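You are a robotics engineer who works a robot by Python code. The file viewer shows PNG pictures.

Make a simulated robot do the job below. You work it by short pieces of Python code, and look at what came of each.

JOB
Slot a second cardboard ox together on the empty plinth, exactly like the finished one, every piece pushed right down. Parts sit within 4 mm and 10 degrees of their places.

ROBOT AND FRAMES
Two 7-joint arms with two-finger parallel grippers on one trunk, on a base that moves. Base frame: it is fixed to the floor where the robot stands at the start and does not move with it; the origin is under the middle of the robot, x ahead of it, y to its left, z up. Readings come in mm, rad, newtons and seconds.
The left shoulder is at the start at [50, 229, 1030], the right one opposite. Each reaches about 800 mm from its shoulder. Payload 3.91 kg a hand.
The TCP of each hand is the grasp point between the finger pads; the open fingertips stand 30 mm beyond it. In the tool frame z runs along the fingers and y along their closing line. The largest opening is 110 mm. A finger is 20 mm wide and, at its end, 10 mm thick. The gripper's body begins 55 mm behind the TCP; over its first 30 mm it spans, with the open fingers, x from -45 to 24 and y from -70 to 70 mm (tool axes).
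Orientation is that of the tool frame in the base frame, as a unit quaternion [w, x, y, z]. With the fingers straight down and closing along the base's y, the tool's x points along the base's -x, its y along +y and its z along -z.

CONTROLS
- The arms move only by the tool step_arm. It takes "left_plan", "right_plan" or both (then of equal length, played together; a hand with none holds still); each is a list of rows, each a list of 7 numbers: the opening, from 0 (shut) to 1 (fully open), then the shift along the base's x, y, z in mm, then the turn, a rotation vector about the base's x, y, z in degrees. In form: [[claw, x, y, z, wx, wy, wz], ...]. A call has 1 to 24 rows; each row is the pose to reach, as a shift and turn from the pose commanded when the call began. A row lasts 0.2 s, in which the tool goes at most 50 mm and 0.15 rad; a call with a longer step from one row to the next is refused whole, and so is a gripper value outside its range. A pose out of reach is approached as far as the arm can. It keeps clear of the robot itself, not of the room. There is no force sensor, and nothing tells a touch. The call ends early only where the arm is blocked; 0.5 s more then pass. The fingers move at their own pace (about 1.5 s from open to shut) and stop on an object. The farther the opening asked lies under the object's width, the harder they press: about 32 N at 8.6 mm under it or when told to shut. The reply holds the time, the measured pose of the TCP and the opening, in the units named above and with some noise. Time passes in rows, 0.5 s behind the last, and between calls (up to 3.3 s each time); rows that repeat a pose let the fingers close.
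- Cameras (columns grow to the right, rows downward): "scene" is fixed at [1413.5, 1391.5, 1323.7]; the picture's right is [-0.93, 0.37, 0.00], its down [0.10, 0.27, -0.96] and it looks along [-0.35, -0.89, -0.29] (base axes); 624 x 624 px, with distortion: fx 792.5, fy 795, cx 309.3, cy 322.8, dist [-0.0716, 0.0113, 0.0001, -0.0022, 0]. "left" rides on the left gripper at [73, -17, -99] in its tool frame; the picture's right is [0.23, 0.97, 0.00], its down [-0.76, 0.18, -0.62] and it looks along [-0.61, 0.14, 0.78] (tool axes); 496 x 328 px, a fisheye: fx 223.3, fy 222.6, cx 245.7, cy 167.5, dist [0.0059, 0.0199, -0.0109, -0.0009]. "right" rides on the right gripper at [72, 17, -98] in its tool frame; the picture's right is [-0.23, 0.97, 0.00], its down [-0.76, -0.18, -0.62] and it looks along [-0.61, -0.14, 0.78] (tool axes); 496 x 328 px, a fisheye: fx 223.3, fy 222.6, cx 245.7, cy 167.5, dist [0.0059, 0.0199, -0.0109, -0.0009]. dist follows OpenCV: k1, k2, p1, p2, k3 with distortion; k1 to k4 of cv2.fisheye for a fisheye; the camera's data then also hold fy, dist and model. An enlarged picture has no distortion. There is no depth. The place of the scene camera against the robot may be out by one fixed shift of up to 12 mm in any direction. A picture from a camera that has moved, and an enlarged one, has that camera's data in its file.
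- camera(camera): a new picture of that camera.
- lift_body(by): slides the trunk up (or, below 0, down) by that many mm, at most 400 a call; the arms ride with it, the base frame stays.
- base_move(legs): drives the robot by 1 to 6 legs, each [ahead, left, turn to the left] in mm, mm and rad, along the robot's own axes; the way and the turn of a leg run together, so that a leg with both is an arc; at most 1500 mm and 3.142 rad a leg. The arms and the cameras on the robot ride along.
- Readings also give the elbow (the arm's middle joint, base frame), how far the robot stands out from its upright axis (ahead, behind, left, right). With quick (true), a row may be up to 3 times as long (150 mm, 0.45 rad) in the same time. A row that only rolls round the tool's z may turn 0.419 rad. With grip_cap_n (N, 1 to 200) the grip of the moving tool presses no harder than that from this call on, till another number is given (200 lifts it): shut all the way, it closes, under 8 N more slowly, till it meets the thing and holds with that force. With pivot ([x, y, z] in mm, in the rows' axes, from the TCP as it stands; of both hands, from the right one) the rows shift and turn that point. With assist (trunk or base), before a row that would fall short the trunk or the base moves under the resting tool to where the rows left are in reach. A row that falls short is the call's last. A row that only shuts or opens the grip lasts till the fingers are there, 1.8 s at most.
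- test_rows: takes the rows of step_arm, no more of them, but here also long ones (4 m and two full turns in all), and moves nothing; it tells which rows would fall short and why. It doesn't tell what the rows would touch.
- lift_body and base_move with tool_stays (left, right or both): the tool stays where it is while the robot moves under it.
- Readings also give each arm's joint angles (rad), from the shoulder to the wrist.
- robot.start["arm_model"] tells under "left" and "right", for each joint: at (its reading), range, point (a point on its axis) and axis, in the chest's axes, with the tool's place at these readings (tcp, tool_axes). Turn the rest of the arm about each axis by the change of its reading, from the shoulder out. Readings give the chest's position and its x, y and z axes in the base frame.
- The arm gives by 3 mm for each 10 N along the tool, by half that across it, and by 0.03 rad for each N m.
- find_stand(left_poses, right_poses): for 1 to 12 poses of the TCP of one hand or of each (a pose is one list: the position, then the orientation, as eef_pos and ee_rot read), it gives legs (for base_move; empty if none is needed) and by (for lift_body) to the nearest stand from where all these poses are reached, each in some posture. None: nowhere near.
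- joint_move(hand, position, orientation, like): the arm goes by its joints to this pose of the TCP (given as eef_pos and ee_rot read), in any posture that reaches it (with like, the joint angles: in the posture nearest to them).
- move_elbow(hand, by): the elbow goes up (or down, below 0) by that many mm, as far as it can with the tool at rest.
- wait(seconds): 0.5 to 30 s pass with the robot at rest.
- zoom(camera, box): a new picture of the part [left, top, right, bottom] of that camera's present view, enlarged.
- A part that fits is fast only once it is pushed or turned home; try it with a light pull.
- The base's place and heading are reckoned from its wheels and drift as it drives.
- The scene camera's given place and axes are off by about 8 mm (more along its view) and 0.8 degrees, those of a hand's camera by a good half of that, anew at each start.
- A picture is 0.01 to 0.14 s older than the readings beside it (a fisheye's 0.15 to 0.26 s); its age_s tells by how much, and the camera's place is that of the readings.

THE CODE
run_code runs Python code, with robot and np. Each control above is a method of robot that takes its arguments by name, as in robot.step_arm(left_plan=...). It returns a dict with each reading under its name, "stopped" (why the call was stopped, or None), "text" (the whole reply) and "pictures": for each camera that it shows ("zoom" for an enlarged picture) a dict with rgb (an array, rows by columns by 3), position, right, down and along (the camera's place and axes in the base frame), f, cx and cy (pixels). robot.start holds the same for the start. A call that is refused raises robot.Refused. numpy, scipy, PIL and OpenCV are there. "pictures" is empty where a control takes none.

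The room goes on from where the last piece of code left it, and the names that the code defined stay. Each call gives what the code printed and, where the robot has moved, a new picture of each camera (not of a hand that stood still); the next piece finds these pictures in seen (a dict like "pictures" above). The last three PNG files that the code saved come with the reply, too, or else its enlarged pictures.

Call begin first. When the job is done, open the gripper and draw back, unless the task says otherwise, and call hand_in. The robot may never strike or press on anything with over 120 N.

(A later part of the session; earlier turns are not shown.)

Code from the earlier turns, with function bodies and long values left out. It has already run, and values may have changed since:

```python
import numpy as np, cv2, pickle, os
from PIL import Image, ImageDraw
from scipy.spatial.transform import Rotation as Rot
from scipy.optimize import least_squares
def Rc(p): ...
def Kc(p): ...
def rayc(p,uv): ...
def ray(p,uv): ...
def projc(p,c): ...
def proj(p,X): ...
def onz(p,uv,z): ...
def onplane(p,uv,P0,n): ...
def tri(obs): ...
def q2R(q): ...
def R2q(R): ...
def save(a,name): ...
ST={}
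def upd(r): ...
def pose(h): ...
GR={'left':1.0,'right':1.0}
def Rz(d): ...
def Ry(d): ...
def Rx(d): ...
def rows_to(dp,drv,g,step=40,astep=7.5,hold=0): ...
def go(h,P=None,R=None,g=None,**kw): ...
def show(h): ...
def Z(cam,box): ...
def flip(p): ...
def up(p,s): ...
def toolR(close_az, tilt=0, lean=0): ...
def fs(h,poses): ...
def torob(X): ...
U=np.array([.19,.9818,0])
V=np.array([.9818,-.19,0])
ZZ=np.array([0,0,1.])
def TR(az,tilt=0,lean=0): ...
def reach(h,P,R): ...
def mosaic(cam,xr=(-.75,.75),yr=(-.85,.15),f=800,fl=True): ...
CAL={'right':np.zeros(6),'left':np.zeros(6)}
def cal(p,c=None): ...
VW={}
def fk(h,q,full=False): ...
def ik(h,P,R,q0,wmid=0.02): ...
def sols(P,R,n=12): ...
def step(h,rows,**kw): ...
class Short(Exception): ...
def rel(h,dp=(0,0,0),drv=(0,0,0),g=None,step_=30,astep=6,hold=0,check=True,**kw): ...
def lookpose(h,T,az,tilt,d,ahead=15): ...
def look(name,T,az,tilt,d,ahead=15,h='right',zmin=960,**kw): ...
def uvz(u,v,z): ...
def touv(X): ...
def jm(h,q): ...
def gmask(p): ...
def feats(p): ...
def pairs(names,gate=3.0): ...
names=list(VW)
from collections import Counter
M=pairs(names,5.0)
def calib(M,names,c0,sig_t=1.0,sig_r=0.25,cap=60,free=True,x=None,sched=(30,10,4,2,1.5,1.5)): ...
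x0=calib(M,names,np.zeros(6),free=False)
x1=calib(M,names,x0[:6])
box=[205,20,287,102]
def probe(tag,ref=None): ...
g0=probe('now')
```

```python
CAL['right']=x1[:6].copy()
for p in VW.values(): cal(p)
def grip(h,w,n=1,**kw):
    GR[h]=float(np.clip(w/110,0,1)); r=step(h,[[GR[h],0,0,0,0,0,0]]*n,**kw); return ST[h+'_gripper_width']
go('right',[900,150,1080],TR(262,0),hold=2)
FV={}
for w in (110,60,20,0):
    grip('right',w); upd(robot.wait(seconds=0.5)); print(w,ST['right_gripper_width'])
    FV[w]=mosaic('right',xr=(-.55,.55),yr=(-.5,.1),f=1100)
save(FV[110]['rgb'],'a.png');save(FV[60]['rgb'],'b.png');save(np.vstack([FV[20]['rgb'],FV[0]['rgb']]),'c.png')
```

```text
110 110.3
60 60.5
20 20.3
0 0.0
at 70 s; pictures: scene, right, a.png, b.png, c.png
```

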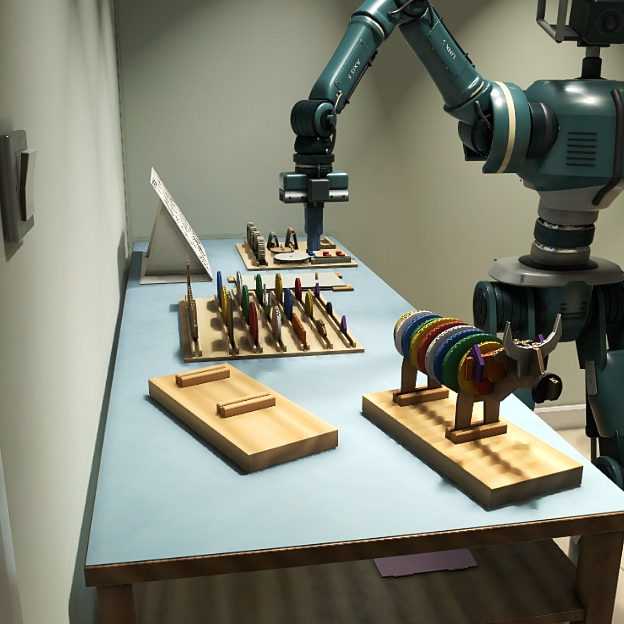

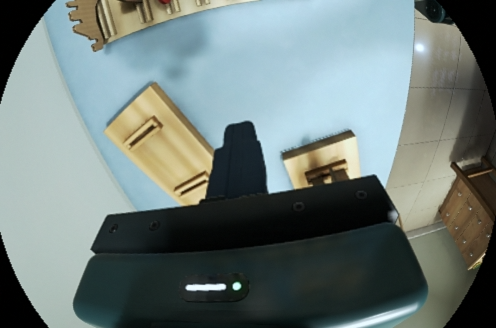

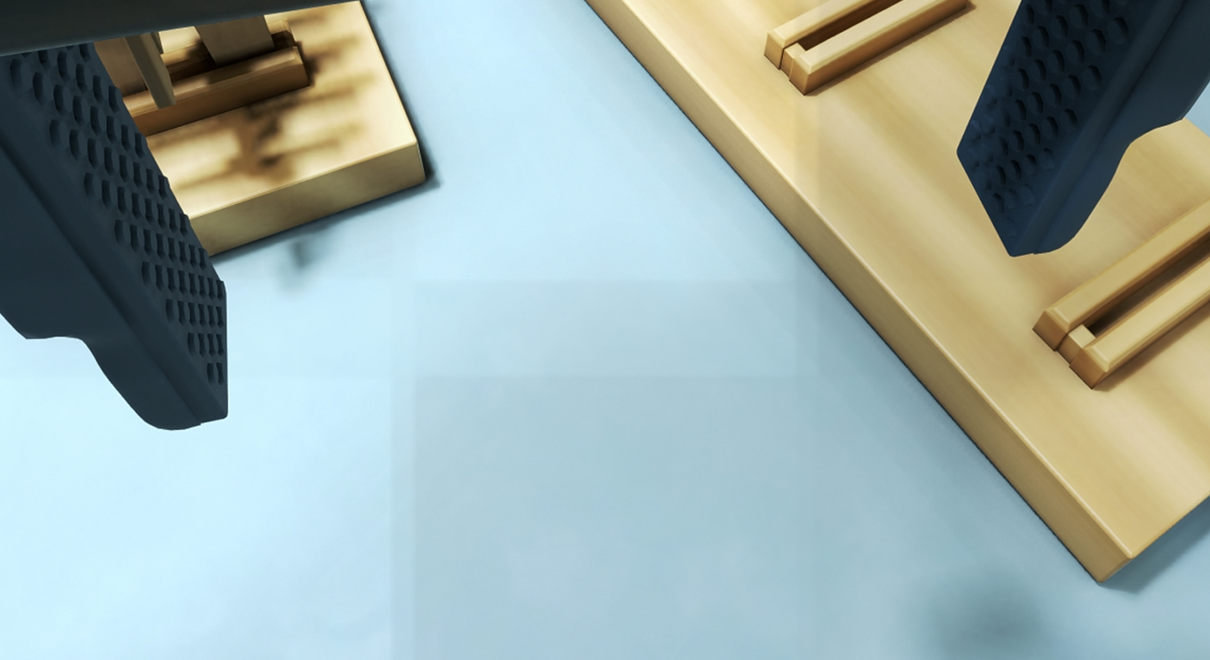

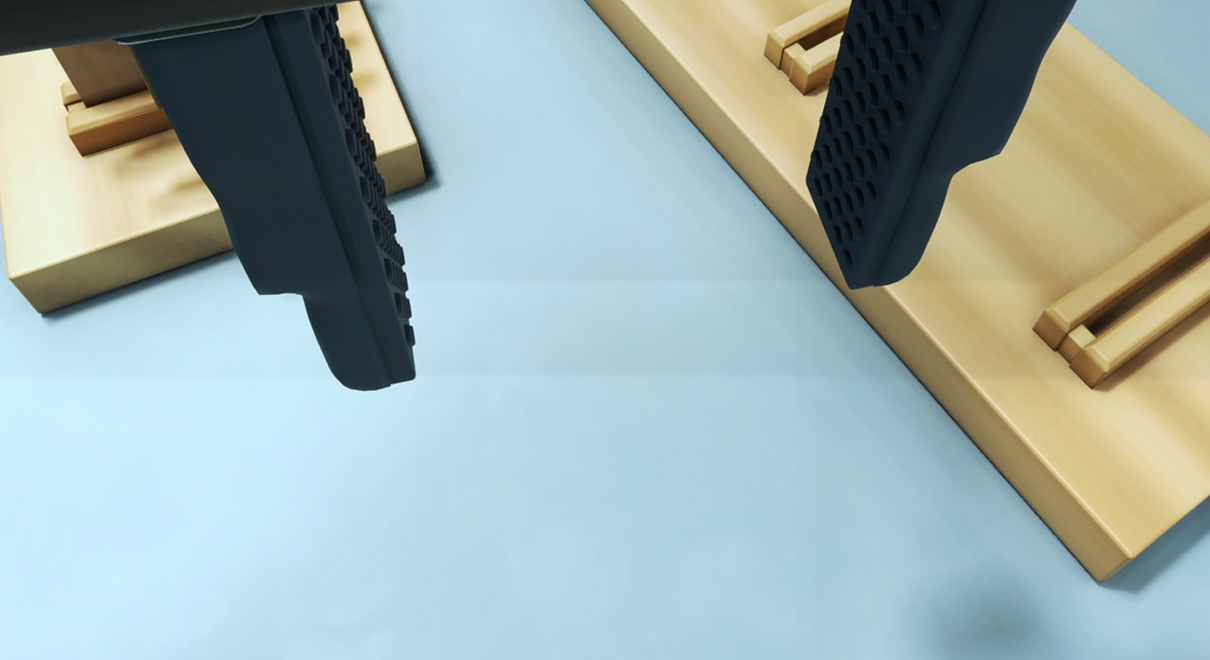

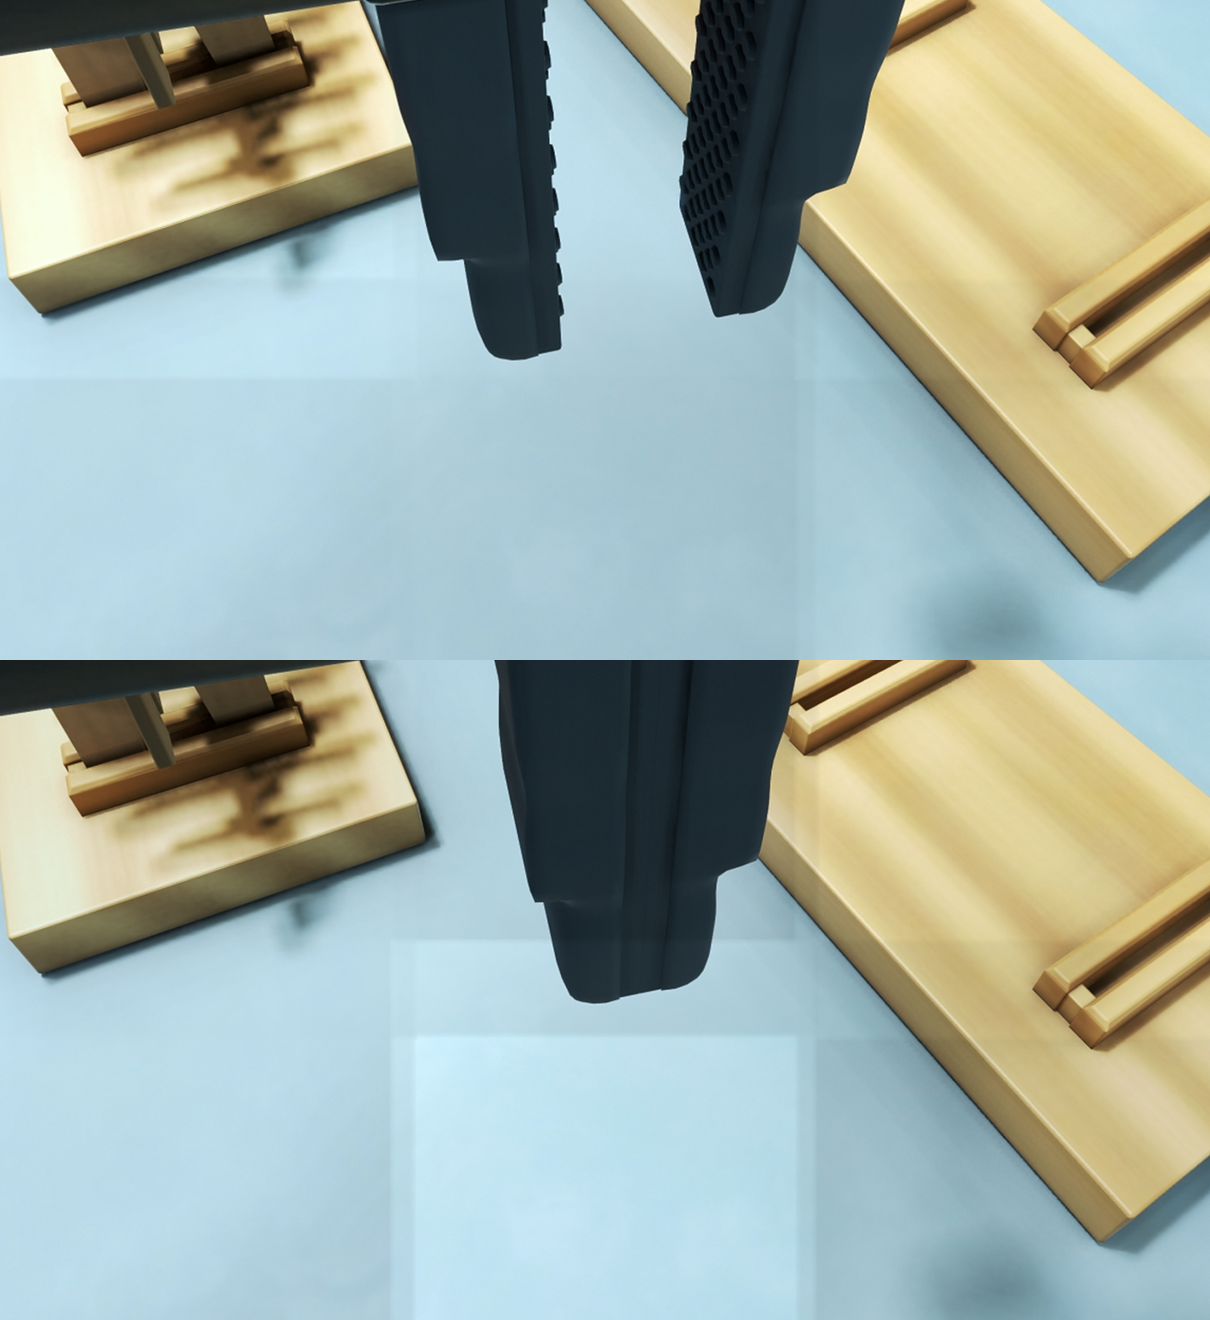

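```python
Rn=np.mean([VW[n]['nom'][1]@VW[n]['R'] for n in names],0); u_,s_,vt=np.linalg.svd(Rn); Rn=u_@vt
tn=np.mean([VW[n]['R'].T@(VW[n]['nom'][0]-VW[n]['tcp']) for n in names]+[FV[w]['R'].T@(FV[w]['nom'][0]-FV[w]['tcp']) for w in (0,)],0); print(Rn,tn)
tn=np.array([72.3,17.,-97.9])
def toolcam(p,c=None):
    q=dict(p); q['nom']=(tn,Rn); return cal(q,c)
obs=[(110,+1,+1,(227,417)),(110,+1,-1,(227,284)),(110,-1,1,(1011,256)),(110,-1,-1,(957,152)),(60,1,1,(415,378)),(60,-1,1,(851,289)),(60,-1,-1,(806,180)),(20,1,1,(561,348)),(20,-1,1,(717,317)),(20,-1,-1,(680,205))]
def f(x,sr):
    r=[]
    for w,sy,sx,uv in obs:
        r+=list(proj(toolcam(FV[w],x[:6]),[sx*x[6],sy*(FV[w]['w']/2+x[7]),30])[0]-uv)
    return np.r_[r,(x[3:6]-x1[3:6])/np.radians(sr)]
for sr in (0.1,1):
    s=least_squares(f,np.r_[x1[:6],10,0],args=(sr,)); print(s.x[:3],np.degrees(s.x[3:6]),s.x[6:],s.fun.round(1))
    print('cam in tool',toolcam(FV[0],s.x[:6])['position'])
print(x1[:3],np.degrees(x1[3:6]),toolcam(FV[0],x1[:6])['position'])
```

```text
[[-0.227  0.974  0.   ]
 [-0.762 -0.177 -0.623]
 [-0.607 -0.141  0.782]] [ 72.214  17.429 -97.421]
[  2.843   4.062 -12.879] [-0.731 -0.038  0.624] [9.788 1.027] [ 0.9 -1.3 -1.   3.5  0.2  1.2 -0.4 -0.8  0.6 -0.3 -0.1  0.6  0.2 -0.8 -0.1  0.3 -0.7 -0.2  0.3 -2.3  0.3 -0.2  1.6]
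cam in tool [  76.376   20.871 -110.504]
[  2.68    2.303 -13.141] [-0.103 -0.095  0.618] [9.846 1.023] [ 0.5 -1.8 -0.9  2.9  0.5  1.6 -0.7 -0.3  0.5 -0.6  0.2  0.8  0.1 -0.5 -0.   0.2 -0.5 -0.1  0.3 -2.2  0.7 -0.1  0.2]
cam in tool [  77.911   21.061 -109.613]
[ 2.485  3.298 -3.337] [-0.765 -0.014  0.463] [  71.248   19.307 -102.565]
at 70 s; pictures: none, as the robot has not moved
```

```python
def calib(M,names,c0,sig_t=0.8,sig_r=0.15,cap=60,x=None,sched=(10,4,2,1.5,1.5),wf=1.0,quiet=False):
    idx={n:i for i,n in enumerate(names)}
    cnt=Counter((m[0],m[1]) for m in M)
    ia=np.array([idx[m[0]] for m in M]);ib=np.array([idx[m[1]] for m in M])
    w=np.array([min(1,np.sqrt(cap/cnt[(m[0],m[1])])) for m in M])
    def rc(n,uv):
        d=rayc(VW[n],uv)[0]; return d*[-1,-1,1] if VW[n]['flipped'] else d
    da=np.array([rc(m[0],m[2]) for m in M]);db=np.array([rc(m[1],m[3]) for m in M])
    O=np.array([(VW[n]['nom'][0]+VW[n]['tcp']+VW[n]['R']@tn)/2 for n in names]);RR=np.array([VW[n]['nom'][1] for n in names])
    def cams(x):
        c=x[:6];e=x[12:].reshape(-1,6)
        return O+np.einsum('nji,j->ni',RR,c[:3])+e[:,:3],Rot.from_rotvec(c[3:]).as_matrix()@RR@Rot.from_rotvec(e[:,3:]).as_matrix()
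    def raw(x):
        o,R=cams(x)
        a=np.einsum('nji,nj->ni',R[ia],da);b=np.einsum('nji,nj->ni',R[ib],db);t=o[ib]-o[ia];t/=np.linalg.norm(t,axis=1,keepdims=True)
        return 850*np.einsum('ni,ni->n',np.cross(a,b),t)/np.sqrt((np.cross(t,a)**2).sum(1)+(np.cross(t,b)**2).sum(1))
    def fing(x):
        r=[]
        for w_,sy,sx,uv in obs: r+=list(proj(toolcam(FV[w_],x[:6]),[sx*(10+x[6]),sy*(FV[w_]['w']/2+x[7]),30+x[8]])[0]-uv)
        return np.array(r)
    if x is None: x=np.r_[c0,np.zeros(6+6*len(names))]
    for fsn in sched:
        ww=w/(1+(raw(x)/fsn)**2)/max(0.5,fsn/3)
        def res(x):
            e=x[12:].reshape(-1,6)
            return np.r_[ww*raw(x),(e[:,:3]/sig_t).ravel(),(e[:,3:]/np.radians(sig_r)).ravel(),x[:3]/[5,5,12],x[3:6]/0.01,wf*fing(x)/1.5,x[6:12]/[2,2,1,1,1,1]]
        s=least_squares(res,x,x_scale=np.tile([1,1,1,.004,.004,.004],len(x)//6));x=s.x
    d=raw(x);cov=np.linalg.inv(s.jac.T@s.jac)
    print('c',x[:3],np.degrees(x[3:6]),x[6:9],'sd',np.sqrt(np.diag(cov))[:3],np.degrees(np.sqrt(np.diag(cov))[3:6]),'med px',np.median(abs(d)),'inl',np.mean(abs(d)<1),'cost',s.cost)
    if not quiet:
        for n,ee in zip(names,x[12:].reshape(-1,6)): print(n,ee[:3].round(2),np.degrees(ee[3:]).round(2))
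    return x,cams(x)
c0=np.r_[2.8,4,-12,np.radians([-.7,0,.6])]
CAL['right']=c0
for p in VW.values(): cal(p)
M=pairs(names,4.0);print(len(M))
xa,_=calib(M,names,c0,wf=0)
xb,cb=calib(M,names,c0,wf=1)
```

```text
3681
c [  2.335   3.946 -12.354] [-0.398 -0.053  0.389] [ 0.  0. -0.] sd [0.538 1.473 1.586] [0.07  0.101 0.109] med px 0.13117123151061333 inl 0.802227655528389 cost 406.3891556710097
r1 [ 1.01 -0.1  -0.79] [-0.13 -0.13 -0.05]
r2 [ 0.   -0.01  0.14] [ 0.1   0.08 -0.03]
r3 [-1.09 -0.4  -1.05] [-0.18  0.04 -0.13]
r4 [-1.05  0.1   0.73] [ 0.06  0.04 -0.06]
r5 [ 0.93 -0.1   0.09] [-0.16 -0.02 -0.05]
r6 [-0.13  0.83  0.68] [ 0.22 -0.06  0.01]
r7 [ 0.53 -0.1   0.01] [ 0.1  -0.12  0.06]
r8 [-0.22  0.74  0.19] [ 0.06 -0.01 -0.08]
r9 [-0.01 -0.59 -0.08] [-0.12  0.2   0.23]
r10 [ 0.03 -0.37  0.08] [-0.08 -0.09  0.07]
c [  2.434   3.187 -12.258] [-0.45  -0.163  0.534] [-0.243  0.854  0.001] sd [0.216 0.561 0.726] [0.067 0.075 0.069] med px 0.13074731171078338 inl 0.8024993208367291 cost 413.877596794657
r1 [ 0.9  -0.47 -0.75] [-0.09 -0.13 -0.01]
r2 [-0.33 -0.38  0.21] [ 0.1   0.09 -0.01]
r3 [-1.29 -0.89 -0.88] [-0.18  0.06 -0.12]
r4 [-1.02 -0.33  0.93] [ 0.09  0.07 -0.03]
r5 [ 1.25 -0.26  0.12] [-0.14  0.01 -0.02]
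r6 [0.08 0.81 0.65] [ 0.22 -0.04  0.04]
r7 [ 0.47 -0.04 -0.01] [ 0.07 -0.12  0.09]
r8 [0.04 1.06 0.13] [ 0.04 -0.03 -0.05]
r9 [ 0.17  0.11 -0.23] [-0.15  0.18  0.26]
r10 [-0.27  0.4  -0.17] [-0.12 -0.11  0.09]
at 70 s; pictures: none, as the robot has not moved
```

```python
CAL['right']=xb[:6].copy()
def setpose(p,o,R):
    s=-1 if p['flipped'] else 1
    p['position']=np.array(o,float);p['right']=s*R[0];p['down']=s*R[1];p['along']=R[2]
for n,o,R in zip(names,*cb): setpose(VW[n],o,R)
grip('right',110)
look('p1',uvz(380,1040,860),255,10,280,zmin=960); save(VW['p1']['rgb'],'a.png')
look('p2',uvz(440,1020,860),225,20,270,zmin=960); save(VW['p2']['rgb'],'b.png')
go('right',uvz(420,860,1100),TR(250,20))
look('o1',uvz(600,690,930),290,25,320,zmin=1030); save(VW['o1']['rgb'],'c.png')
```

```text
right [1081.6  147.2 1029.3] x [-0.255 -0.951 -0.173] y [-0.966  0.259  0.   ] z [ 0.045  0.168 -0.985] w 110.0 q [-0.42  1.92 -0.72  0.8  -0.26  1.07  2.03] elb [795.9, 50.5, 1321.3] chest [264.1, 48.5, 1243.2] t 74.3
right [1044.1  205.4 1012. ] x [-0.665 -0.665 -0.339] y [-0.707  0.707  0.   ] z [ 0.24   0.24  -0.941] w 110.0 q [-0.4   2.13 -0.84  1.29 -0.07  0.53  2.56] elb [776.3, 71.9, 1375.6] chest [263.9, 48.6, 1243.2] t 76.2
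right [ 817.   365.4 1116.8] x [ 0.308 -0.854 -0.42 ] y [-0.941 -0.34   0.001] z [-0.143  0.394 -0.908] w 110.0 q [-0.15  2.34 -0.45  1.75 -0.31  0.7   2.09] elb [734.1, 58.1, 1445.5] chest [264.9, 48.5, 1243.4] t 80.0
at 80 s; pictures: scene, right, a.png, b.png, c.png
```

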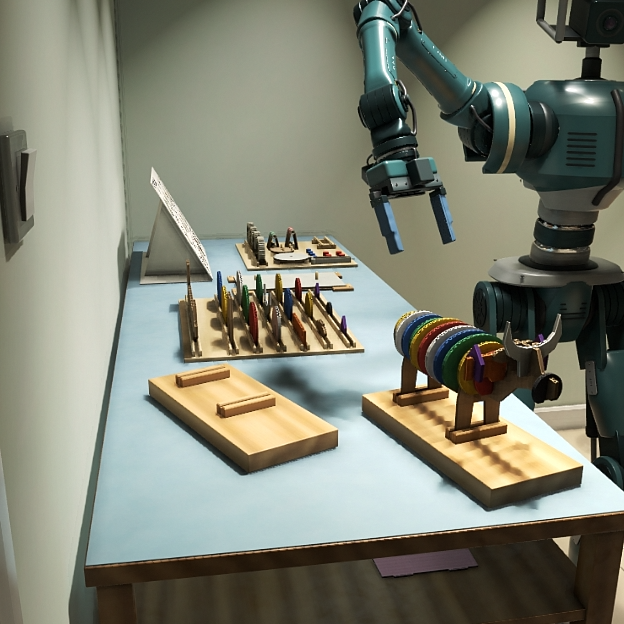

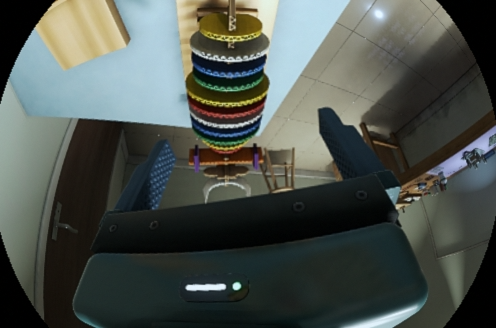

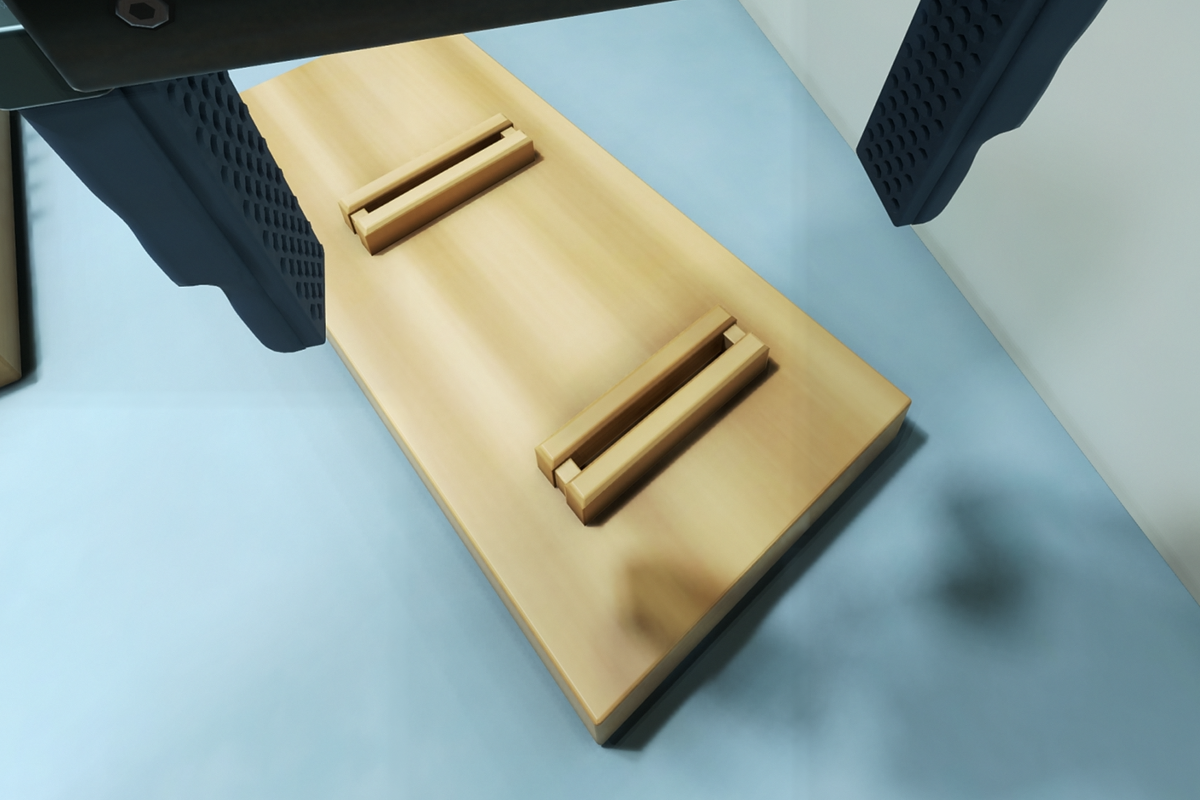

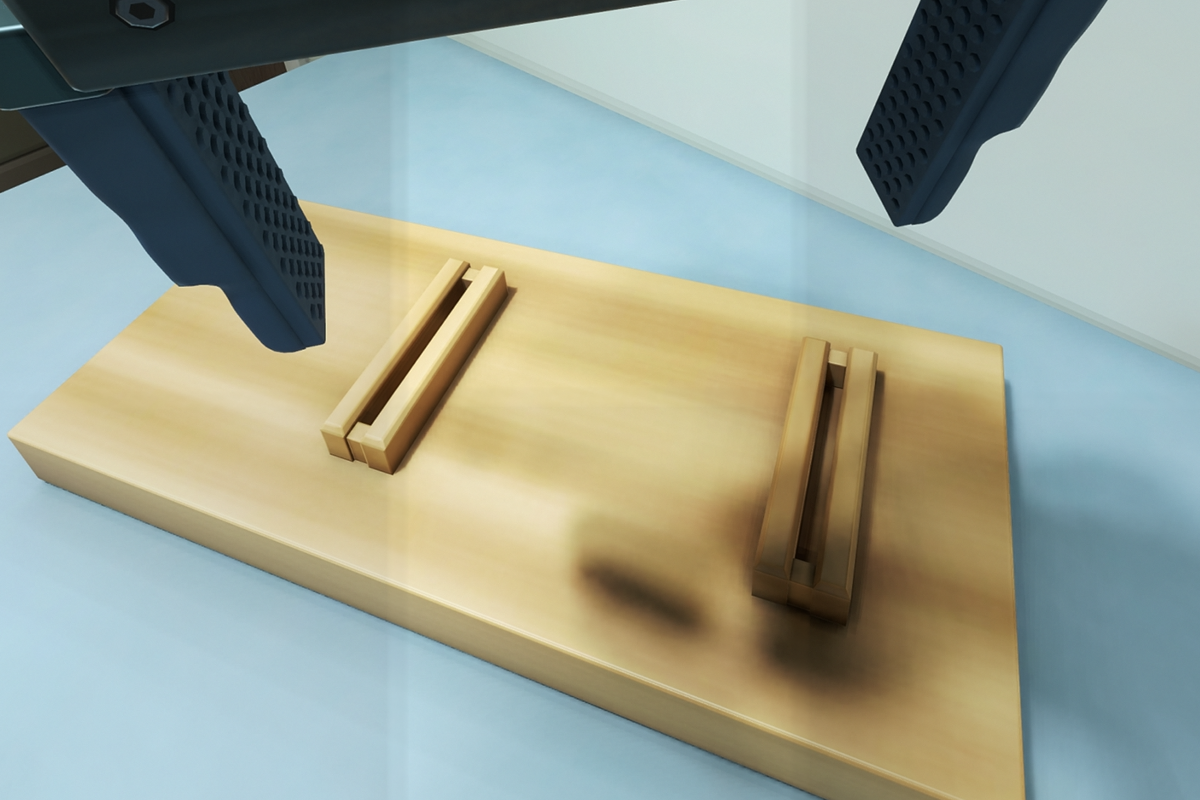

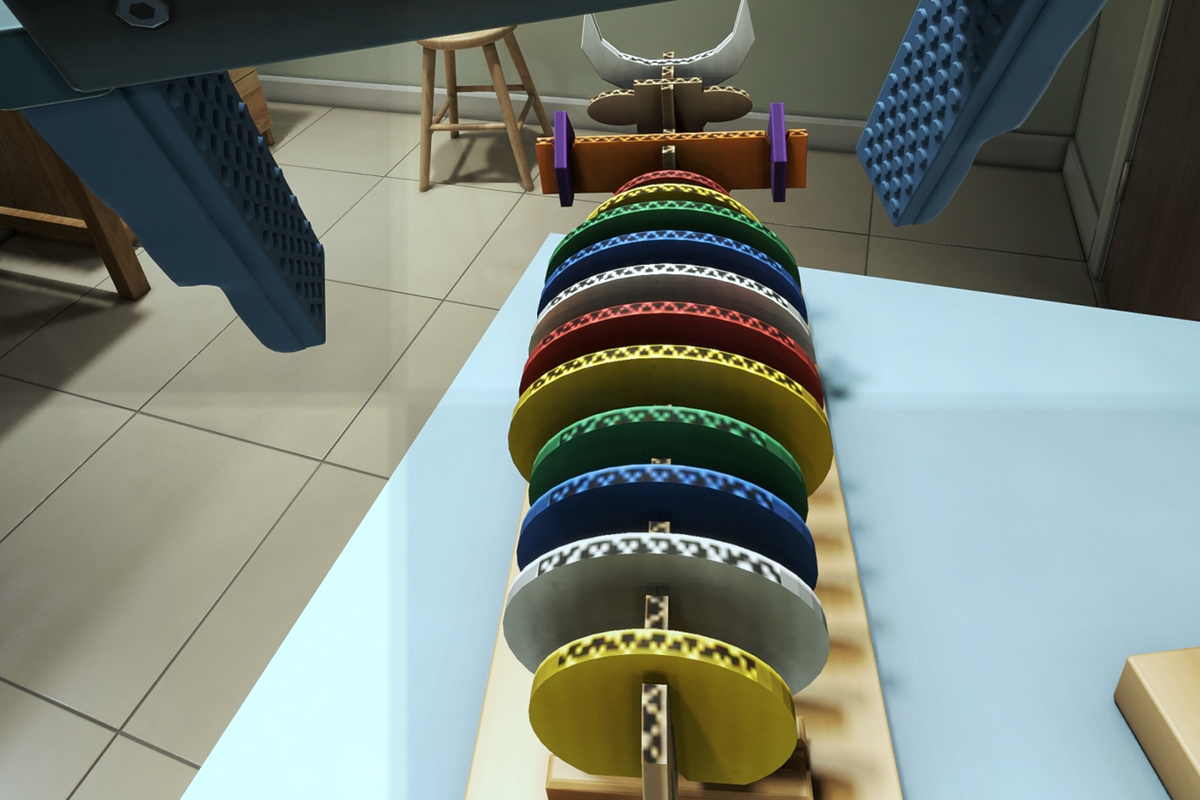

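```python
look('o2',uvz(650,700,950),262,20,260,zmin=1040); save(VW['o2']['rgb'],'a.png')
go('right',uvz(520,620,1110),TR(240,25))
look('o3',uvz(620,700,930),205,40,290,zmin=1000); save(VW['o3']['rgb'],'b.png')
```

```text
right [ 799.5  458.  1095.7] x [-0.136 -0.929 -0.345] y [-0.989  0.145 -0.001] z [ 0.051  0.341 -0.939] w 110.0 q [-0.55  2.57 -0.2   1.63 -0.32  0.53  2.8 ] elb [694.0, 170.7, 1454.2] chest [264.8, 48.5, 1243.6] t 81.5
Traceback (most recent call last):
  File "code37", line 2, in <module>
    go('right',uvz(520,620,1110),TR(240,25))
    ~~^^^^^^^^^^^^^^^^^^^^^^^^^^^^^^^^^^^^^^
Short: right hand would fall short: row 1, 2, 3, 4 (row 1: joint 2, 7 at its end (1 is at the shoulder); short by 9.0 mm and 0.035 rad; another posture of the arm reaches the last pose; with assist the robot looks for a place from which the rows are in reach)
at 82 s; pictures: scene, right, a.png
```

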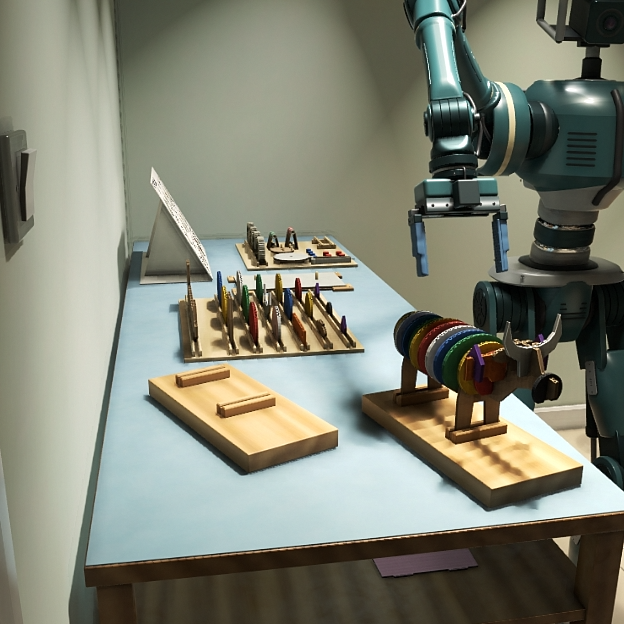

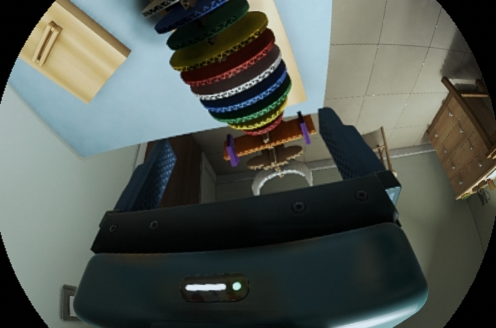

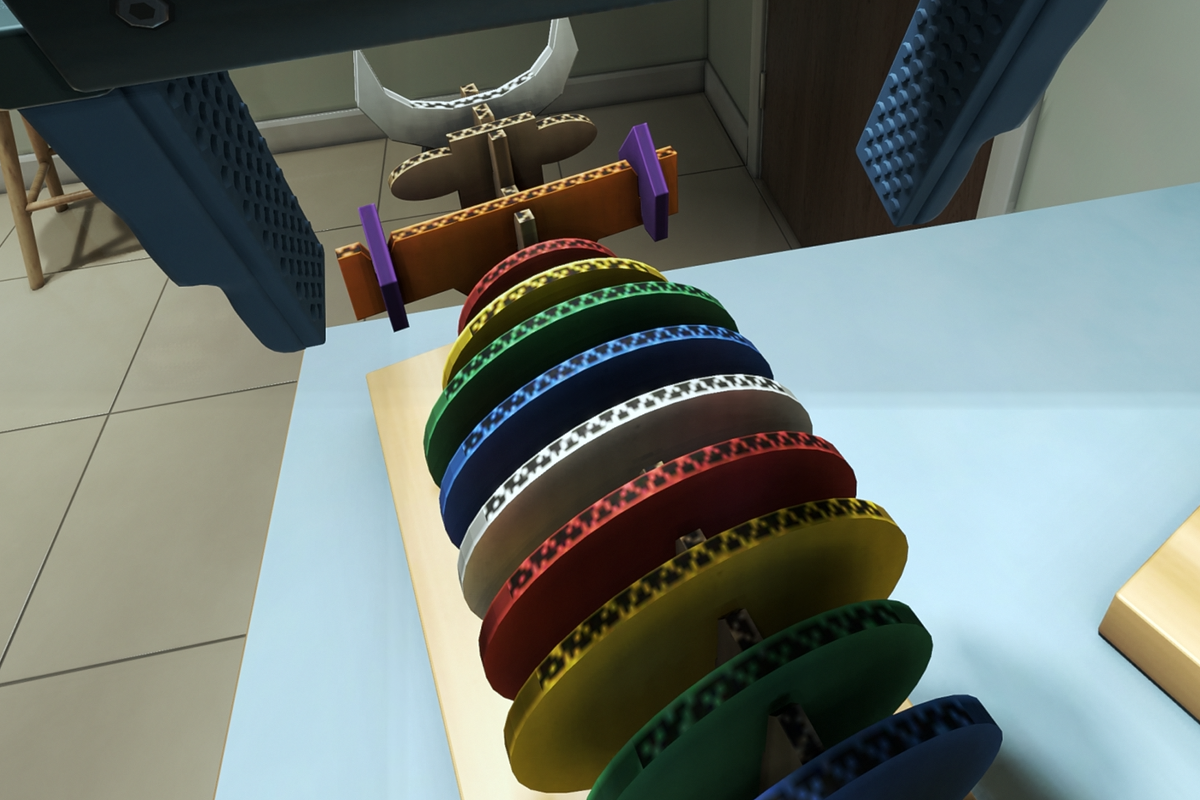

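```python
go('right',uvz(480,780,1100),TR(295,25))
for a in ((uvz(600,700,920),330,40,290),(uvz(560,690,900),335,55,300),(uvz(690,730,960),315,35,260)):
    P,R=lookpose('right',*a); print(touv(P),reach('right',P,R))
look('o3',uvz(600,700,920),330,40,300,zmin=990); save(VW['o3']['rgb'],'a.png')
```

```text
[ 555.506  810.177 1057.016] every row is in reach
[ 514.601  843.011 1005.048] right hand would fall short: row 1 (row 1: joint 6 at its end (1 is at the shoulder); short by 7.0 mm and 0.052 rad; the last pose is in reach with the trunk moved by -100.0 mm; with assist the robot looks for a place from which the rows are in reach)
[ 640.262  796.993 1087.613] every row is in reach
right [ 906.2  387.5 1064.3] x [ 0.662 -0.386 -0.643] y [-0.503 -0.864  0.   ] z [-0.555  0.323 -0.766] w 110.0 q [-1.1   2.02  0.4   0.75 -0.2   1.5   1.17] elb [795.2, 135.0, 1293.7] chest [264.7, 48.3, 1243.5] t 85.1
at 85 s; pictures: scene, right, a.png
```

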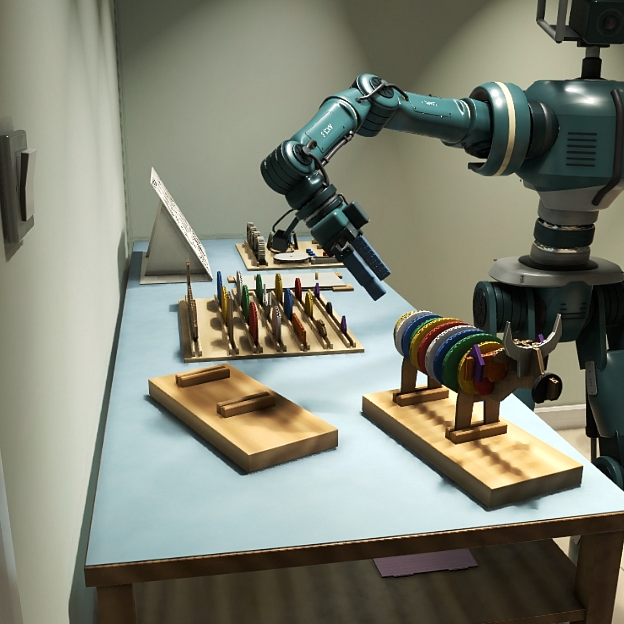

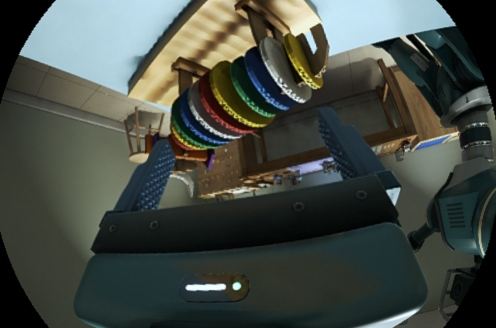

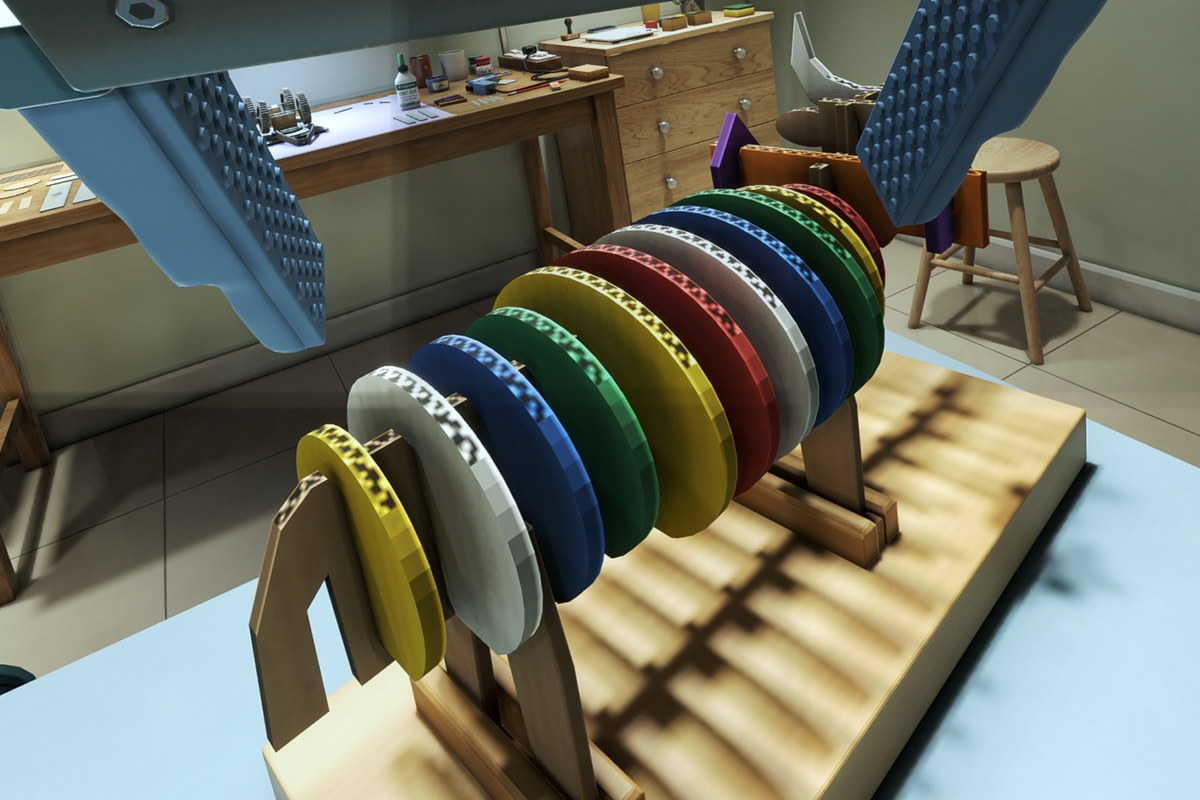

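```python
pickle.dump(VW,open('VW.pkl','wb'))
try:
    import matplotlib; matplotlib.use('Agg'); import matplotlib.pyplot as plt; print('mpl ok')
except Exception as e: print(e)
def cloud(M,emax=0.12,minang=12):
    out=[]
    for a,b,ua,ub in M:
        X,e=tri([(VW[a],ua),(VW[b],ub)])
        ang=np.degrees(np.arccos(ray(VW[a],ua)[0]@ray(VW[b],ub)[0]))
        if e[0]<emax and ang>minang: out.append(np.r_[X,VW[a]['rgb'][int(ua[1]),int(ua[0])]])
    return np.array(out)
C=cloud(pairs(names,0.6)); print(len(C))
def scatter(pts,cols,xr,yr,s,grid=50,name=None):
    W=int((xr[1]-xr[0])*s);H=int((yr[1]-yr[0])*s);im=Image.new('RGB',(W,H),(255,255,255));d=ImageDraw.Draw(im)
    for g in np.arange(np.ceil(xr[0]/grid)*grid,xr[1],grid): d.line([((g-xr[0])*s,0),((g-xr[0])*s,H)],fill=(220,220,220));d.text(((g-xr[0])*s+2,2),'%d'%g,fill=0)
    for g in np.arange(np.ceil(yr[0]/grid)*grid,yr[1],grid): d.line([(0,(yr[1]-g)*s),(W,(yr[1]-g)*s)],fill=(220,220,220));d.text((2,(yr[1]-g)*s),'%d'%g,fill=0)
    for p,c in zip(pts,cols):
        x=(p[0]-xr[0])*s;y=(yr[1]-p[1])*s;d.ellipse([x-1.5,y-1.5,x+1.5,y+1.5],fill=tuple(int(k) for k in c))
    if name: im.save(name)
    return np.array(im)
T=touv(C[:,:3]); hi=T[:,2]>840
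scatter(T[hi][:,[0,1]],C[hi,3:]*.8,(-300,260),(720,1120),2.2,name='a.png')
scatter(T[:,[1,2]],C[:,3:]*.8,(720,1120),(790,950),3,grid=10,name='b.png')
```

```text
No module named 'matplotlib'
1721
at 85 s; pictures: a.png, b.png
```

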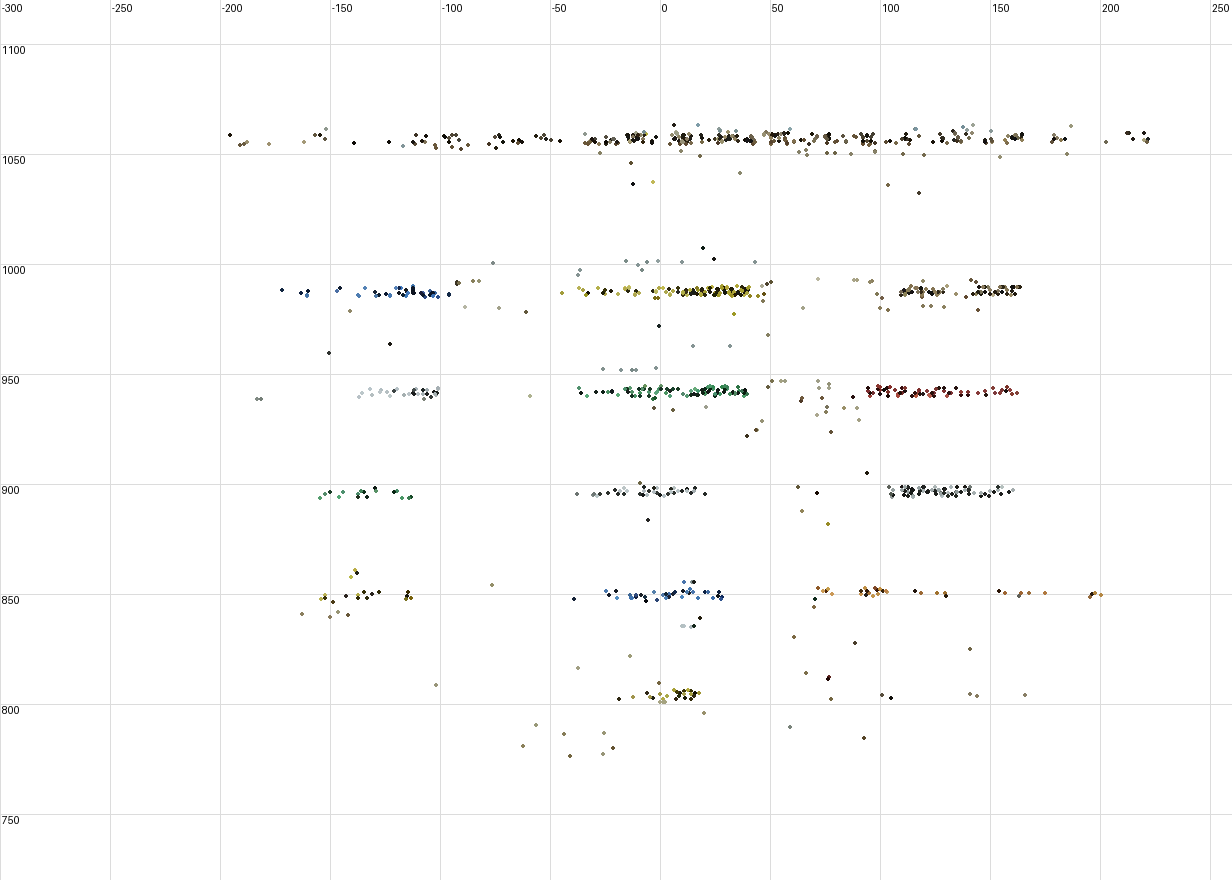

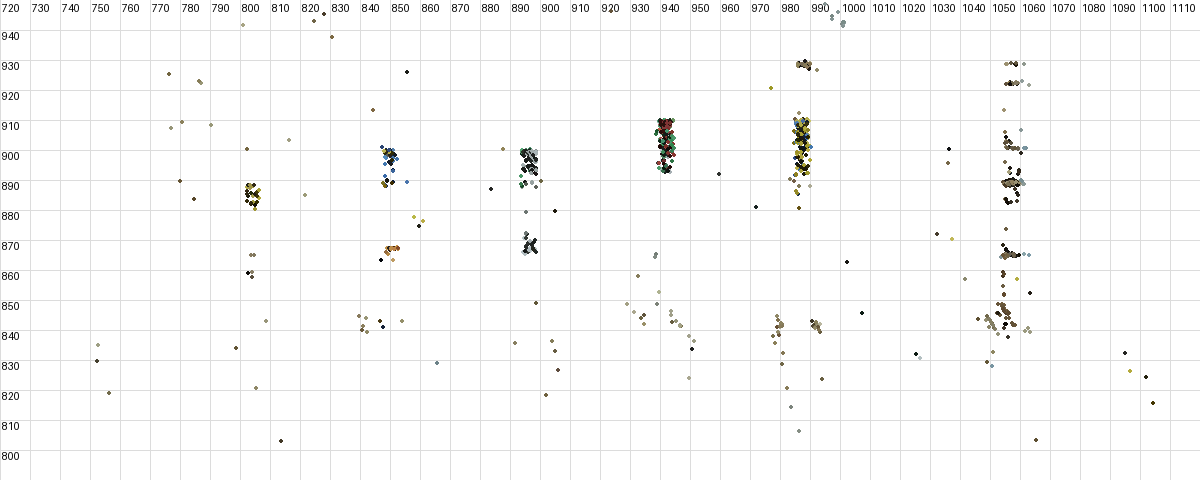

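```python
lib7=r'''
def ortho(p,O,e1,e2,xr,yr,s=4,grid=10,lab=True,gain=1):
    xs=np.arange(xr[0],xr[1],1/s);ys=np.arange(yr[1],yr[0],-1/s)
    X=np.array(O)[None,None]+xs[None,:,None]*np.array(e1)+ys[:,None,None]*np.array(e2)
    uv=proj(p,X.reshape(-1,3)).reshape(len(ys),len(xs),2).astype(np.float32)
    im=cv2.remap(p['rgb'],uv[...,0],uv[...,1],cv2.INTER_CUBIC)
    if gain!=1: im=(255*(im/255.)**(1/gain)).astype(np.uint8)
    if not grid: return im
    im=Image.fromarray(im);d=ImageDraw.Draw(im)
    for gx in np.arange(np.ceil(xr[0]/grid)*grid,xr[1],grid):
        for gy in np.arange(np.ceil(yr[0]/grid)*grid,yr[1],grid):
            x=(gx-xr[0])*s;y=(yr[1]-gy)*s
            d.line([(x-2,y),(x+2,y)],fill=(0,255,255));d.line([(x,y-2),(x,y+2)],fill=(0,255,255))
        d.text(((gx-xr[0])*s-8,0),'%d'%gx,fill=(255,0,255))
    for gy in np.arange(np.ceil(yr[0]/grid)*grid,yr[1],grid): d.text((0,(yr[1]-gy)*s-5),'%d'%gy,fill=(255,0,255))
    return np.array(im)
'''
exec(lib7); open('lib7.py','w').write(lib7)
for v0 in (804,850,896,942,987.5,1057):
    m=hi&(abs(T[:,1]-v0)<4)&(T[:,2]>855); k=np.polyfit(T[m,0],T[m,1],1); print(v0,m.sum(),k,np.degrees(k[0]),np.percentile(T[m,1]-np.polyval(k,T[m,0]),[3,97]))
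a=ortho(VW['r7'],V*1054.3,-U,ZZ,(-240,0),(825,940),5)
b=ortho(VW['r6'],V*1054,-U,ZZ,(-120,120),(825,940),5)
c=ortho(VW['r5'],V*1053.6,-U,ZZ,(-10,230),(825,940),5)
save(a,'a.png');save(b,'b.png');save(c,'c.png')
```

```text
804 35 [  0.002 803.704] 0.09949228052744276 [-2.767  2.658]
850 107 [  0.005 849.824] 0.2981341670188554 [-2.482  2.215]
896 232 [  0.004 896.247] 0.2418960718013789 [-2.301  1.906]
942 271 [  0.002 941.639] 0.10056132200587463 [-2.213  2.357]
987.5 432 [  0.003 987.223] 0.15763972773506404 [-1.709  2.169]
1057 407 [   0.003 1056.985] 0.14894703400079087 [-2.332  2.675]
at 85 s; pictures: a.png, b.png, c.png
```

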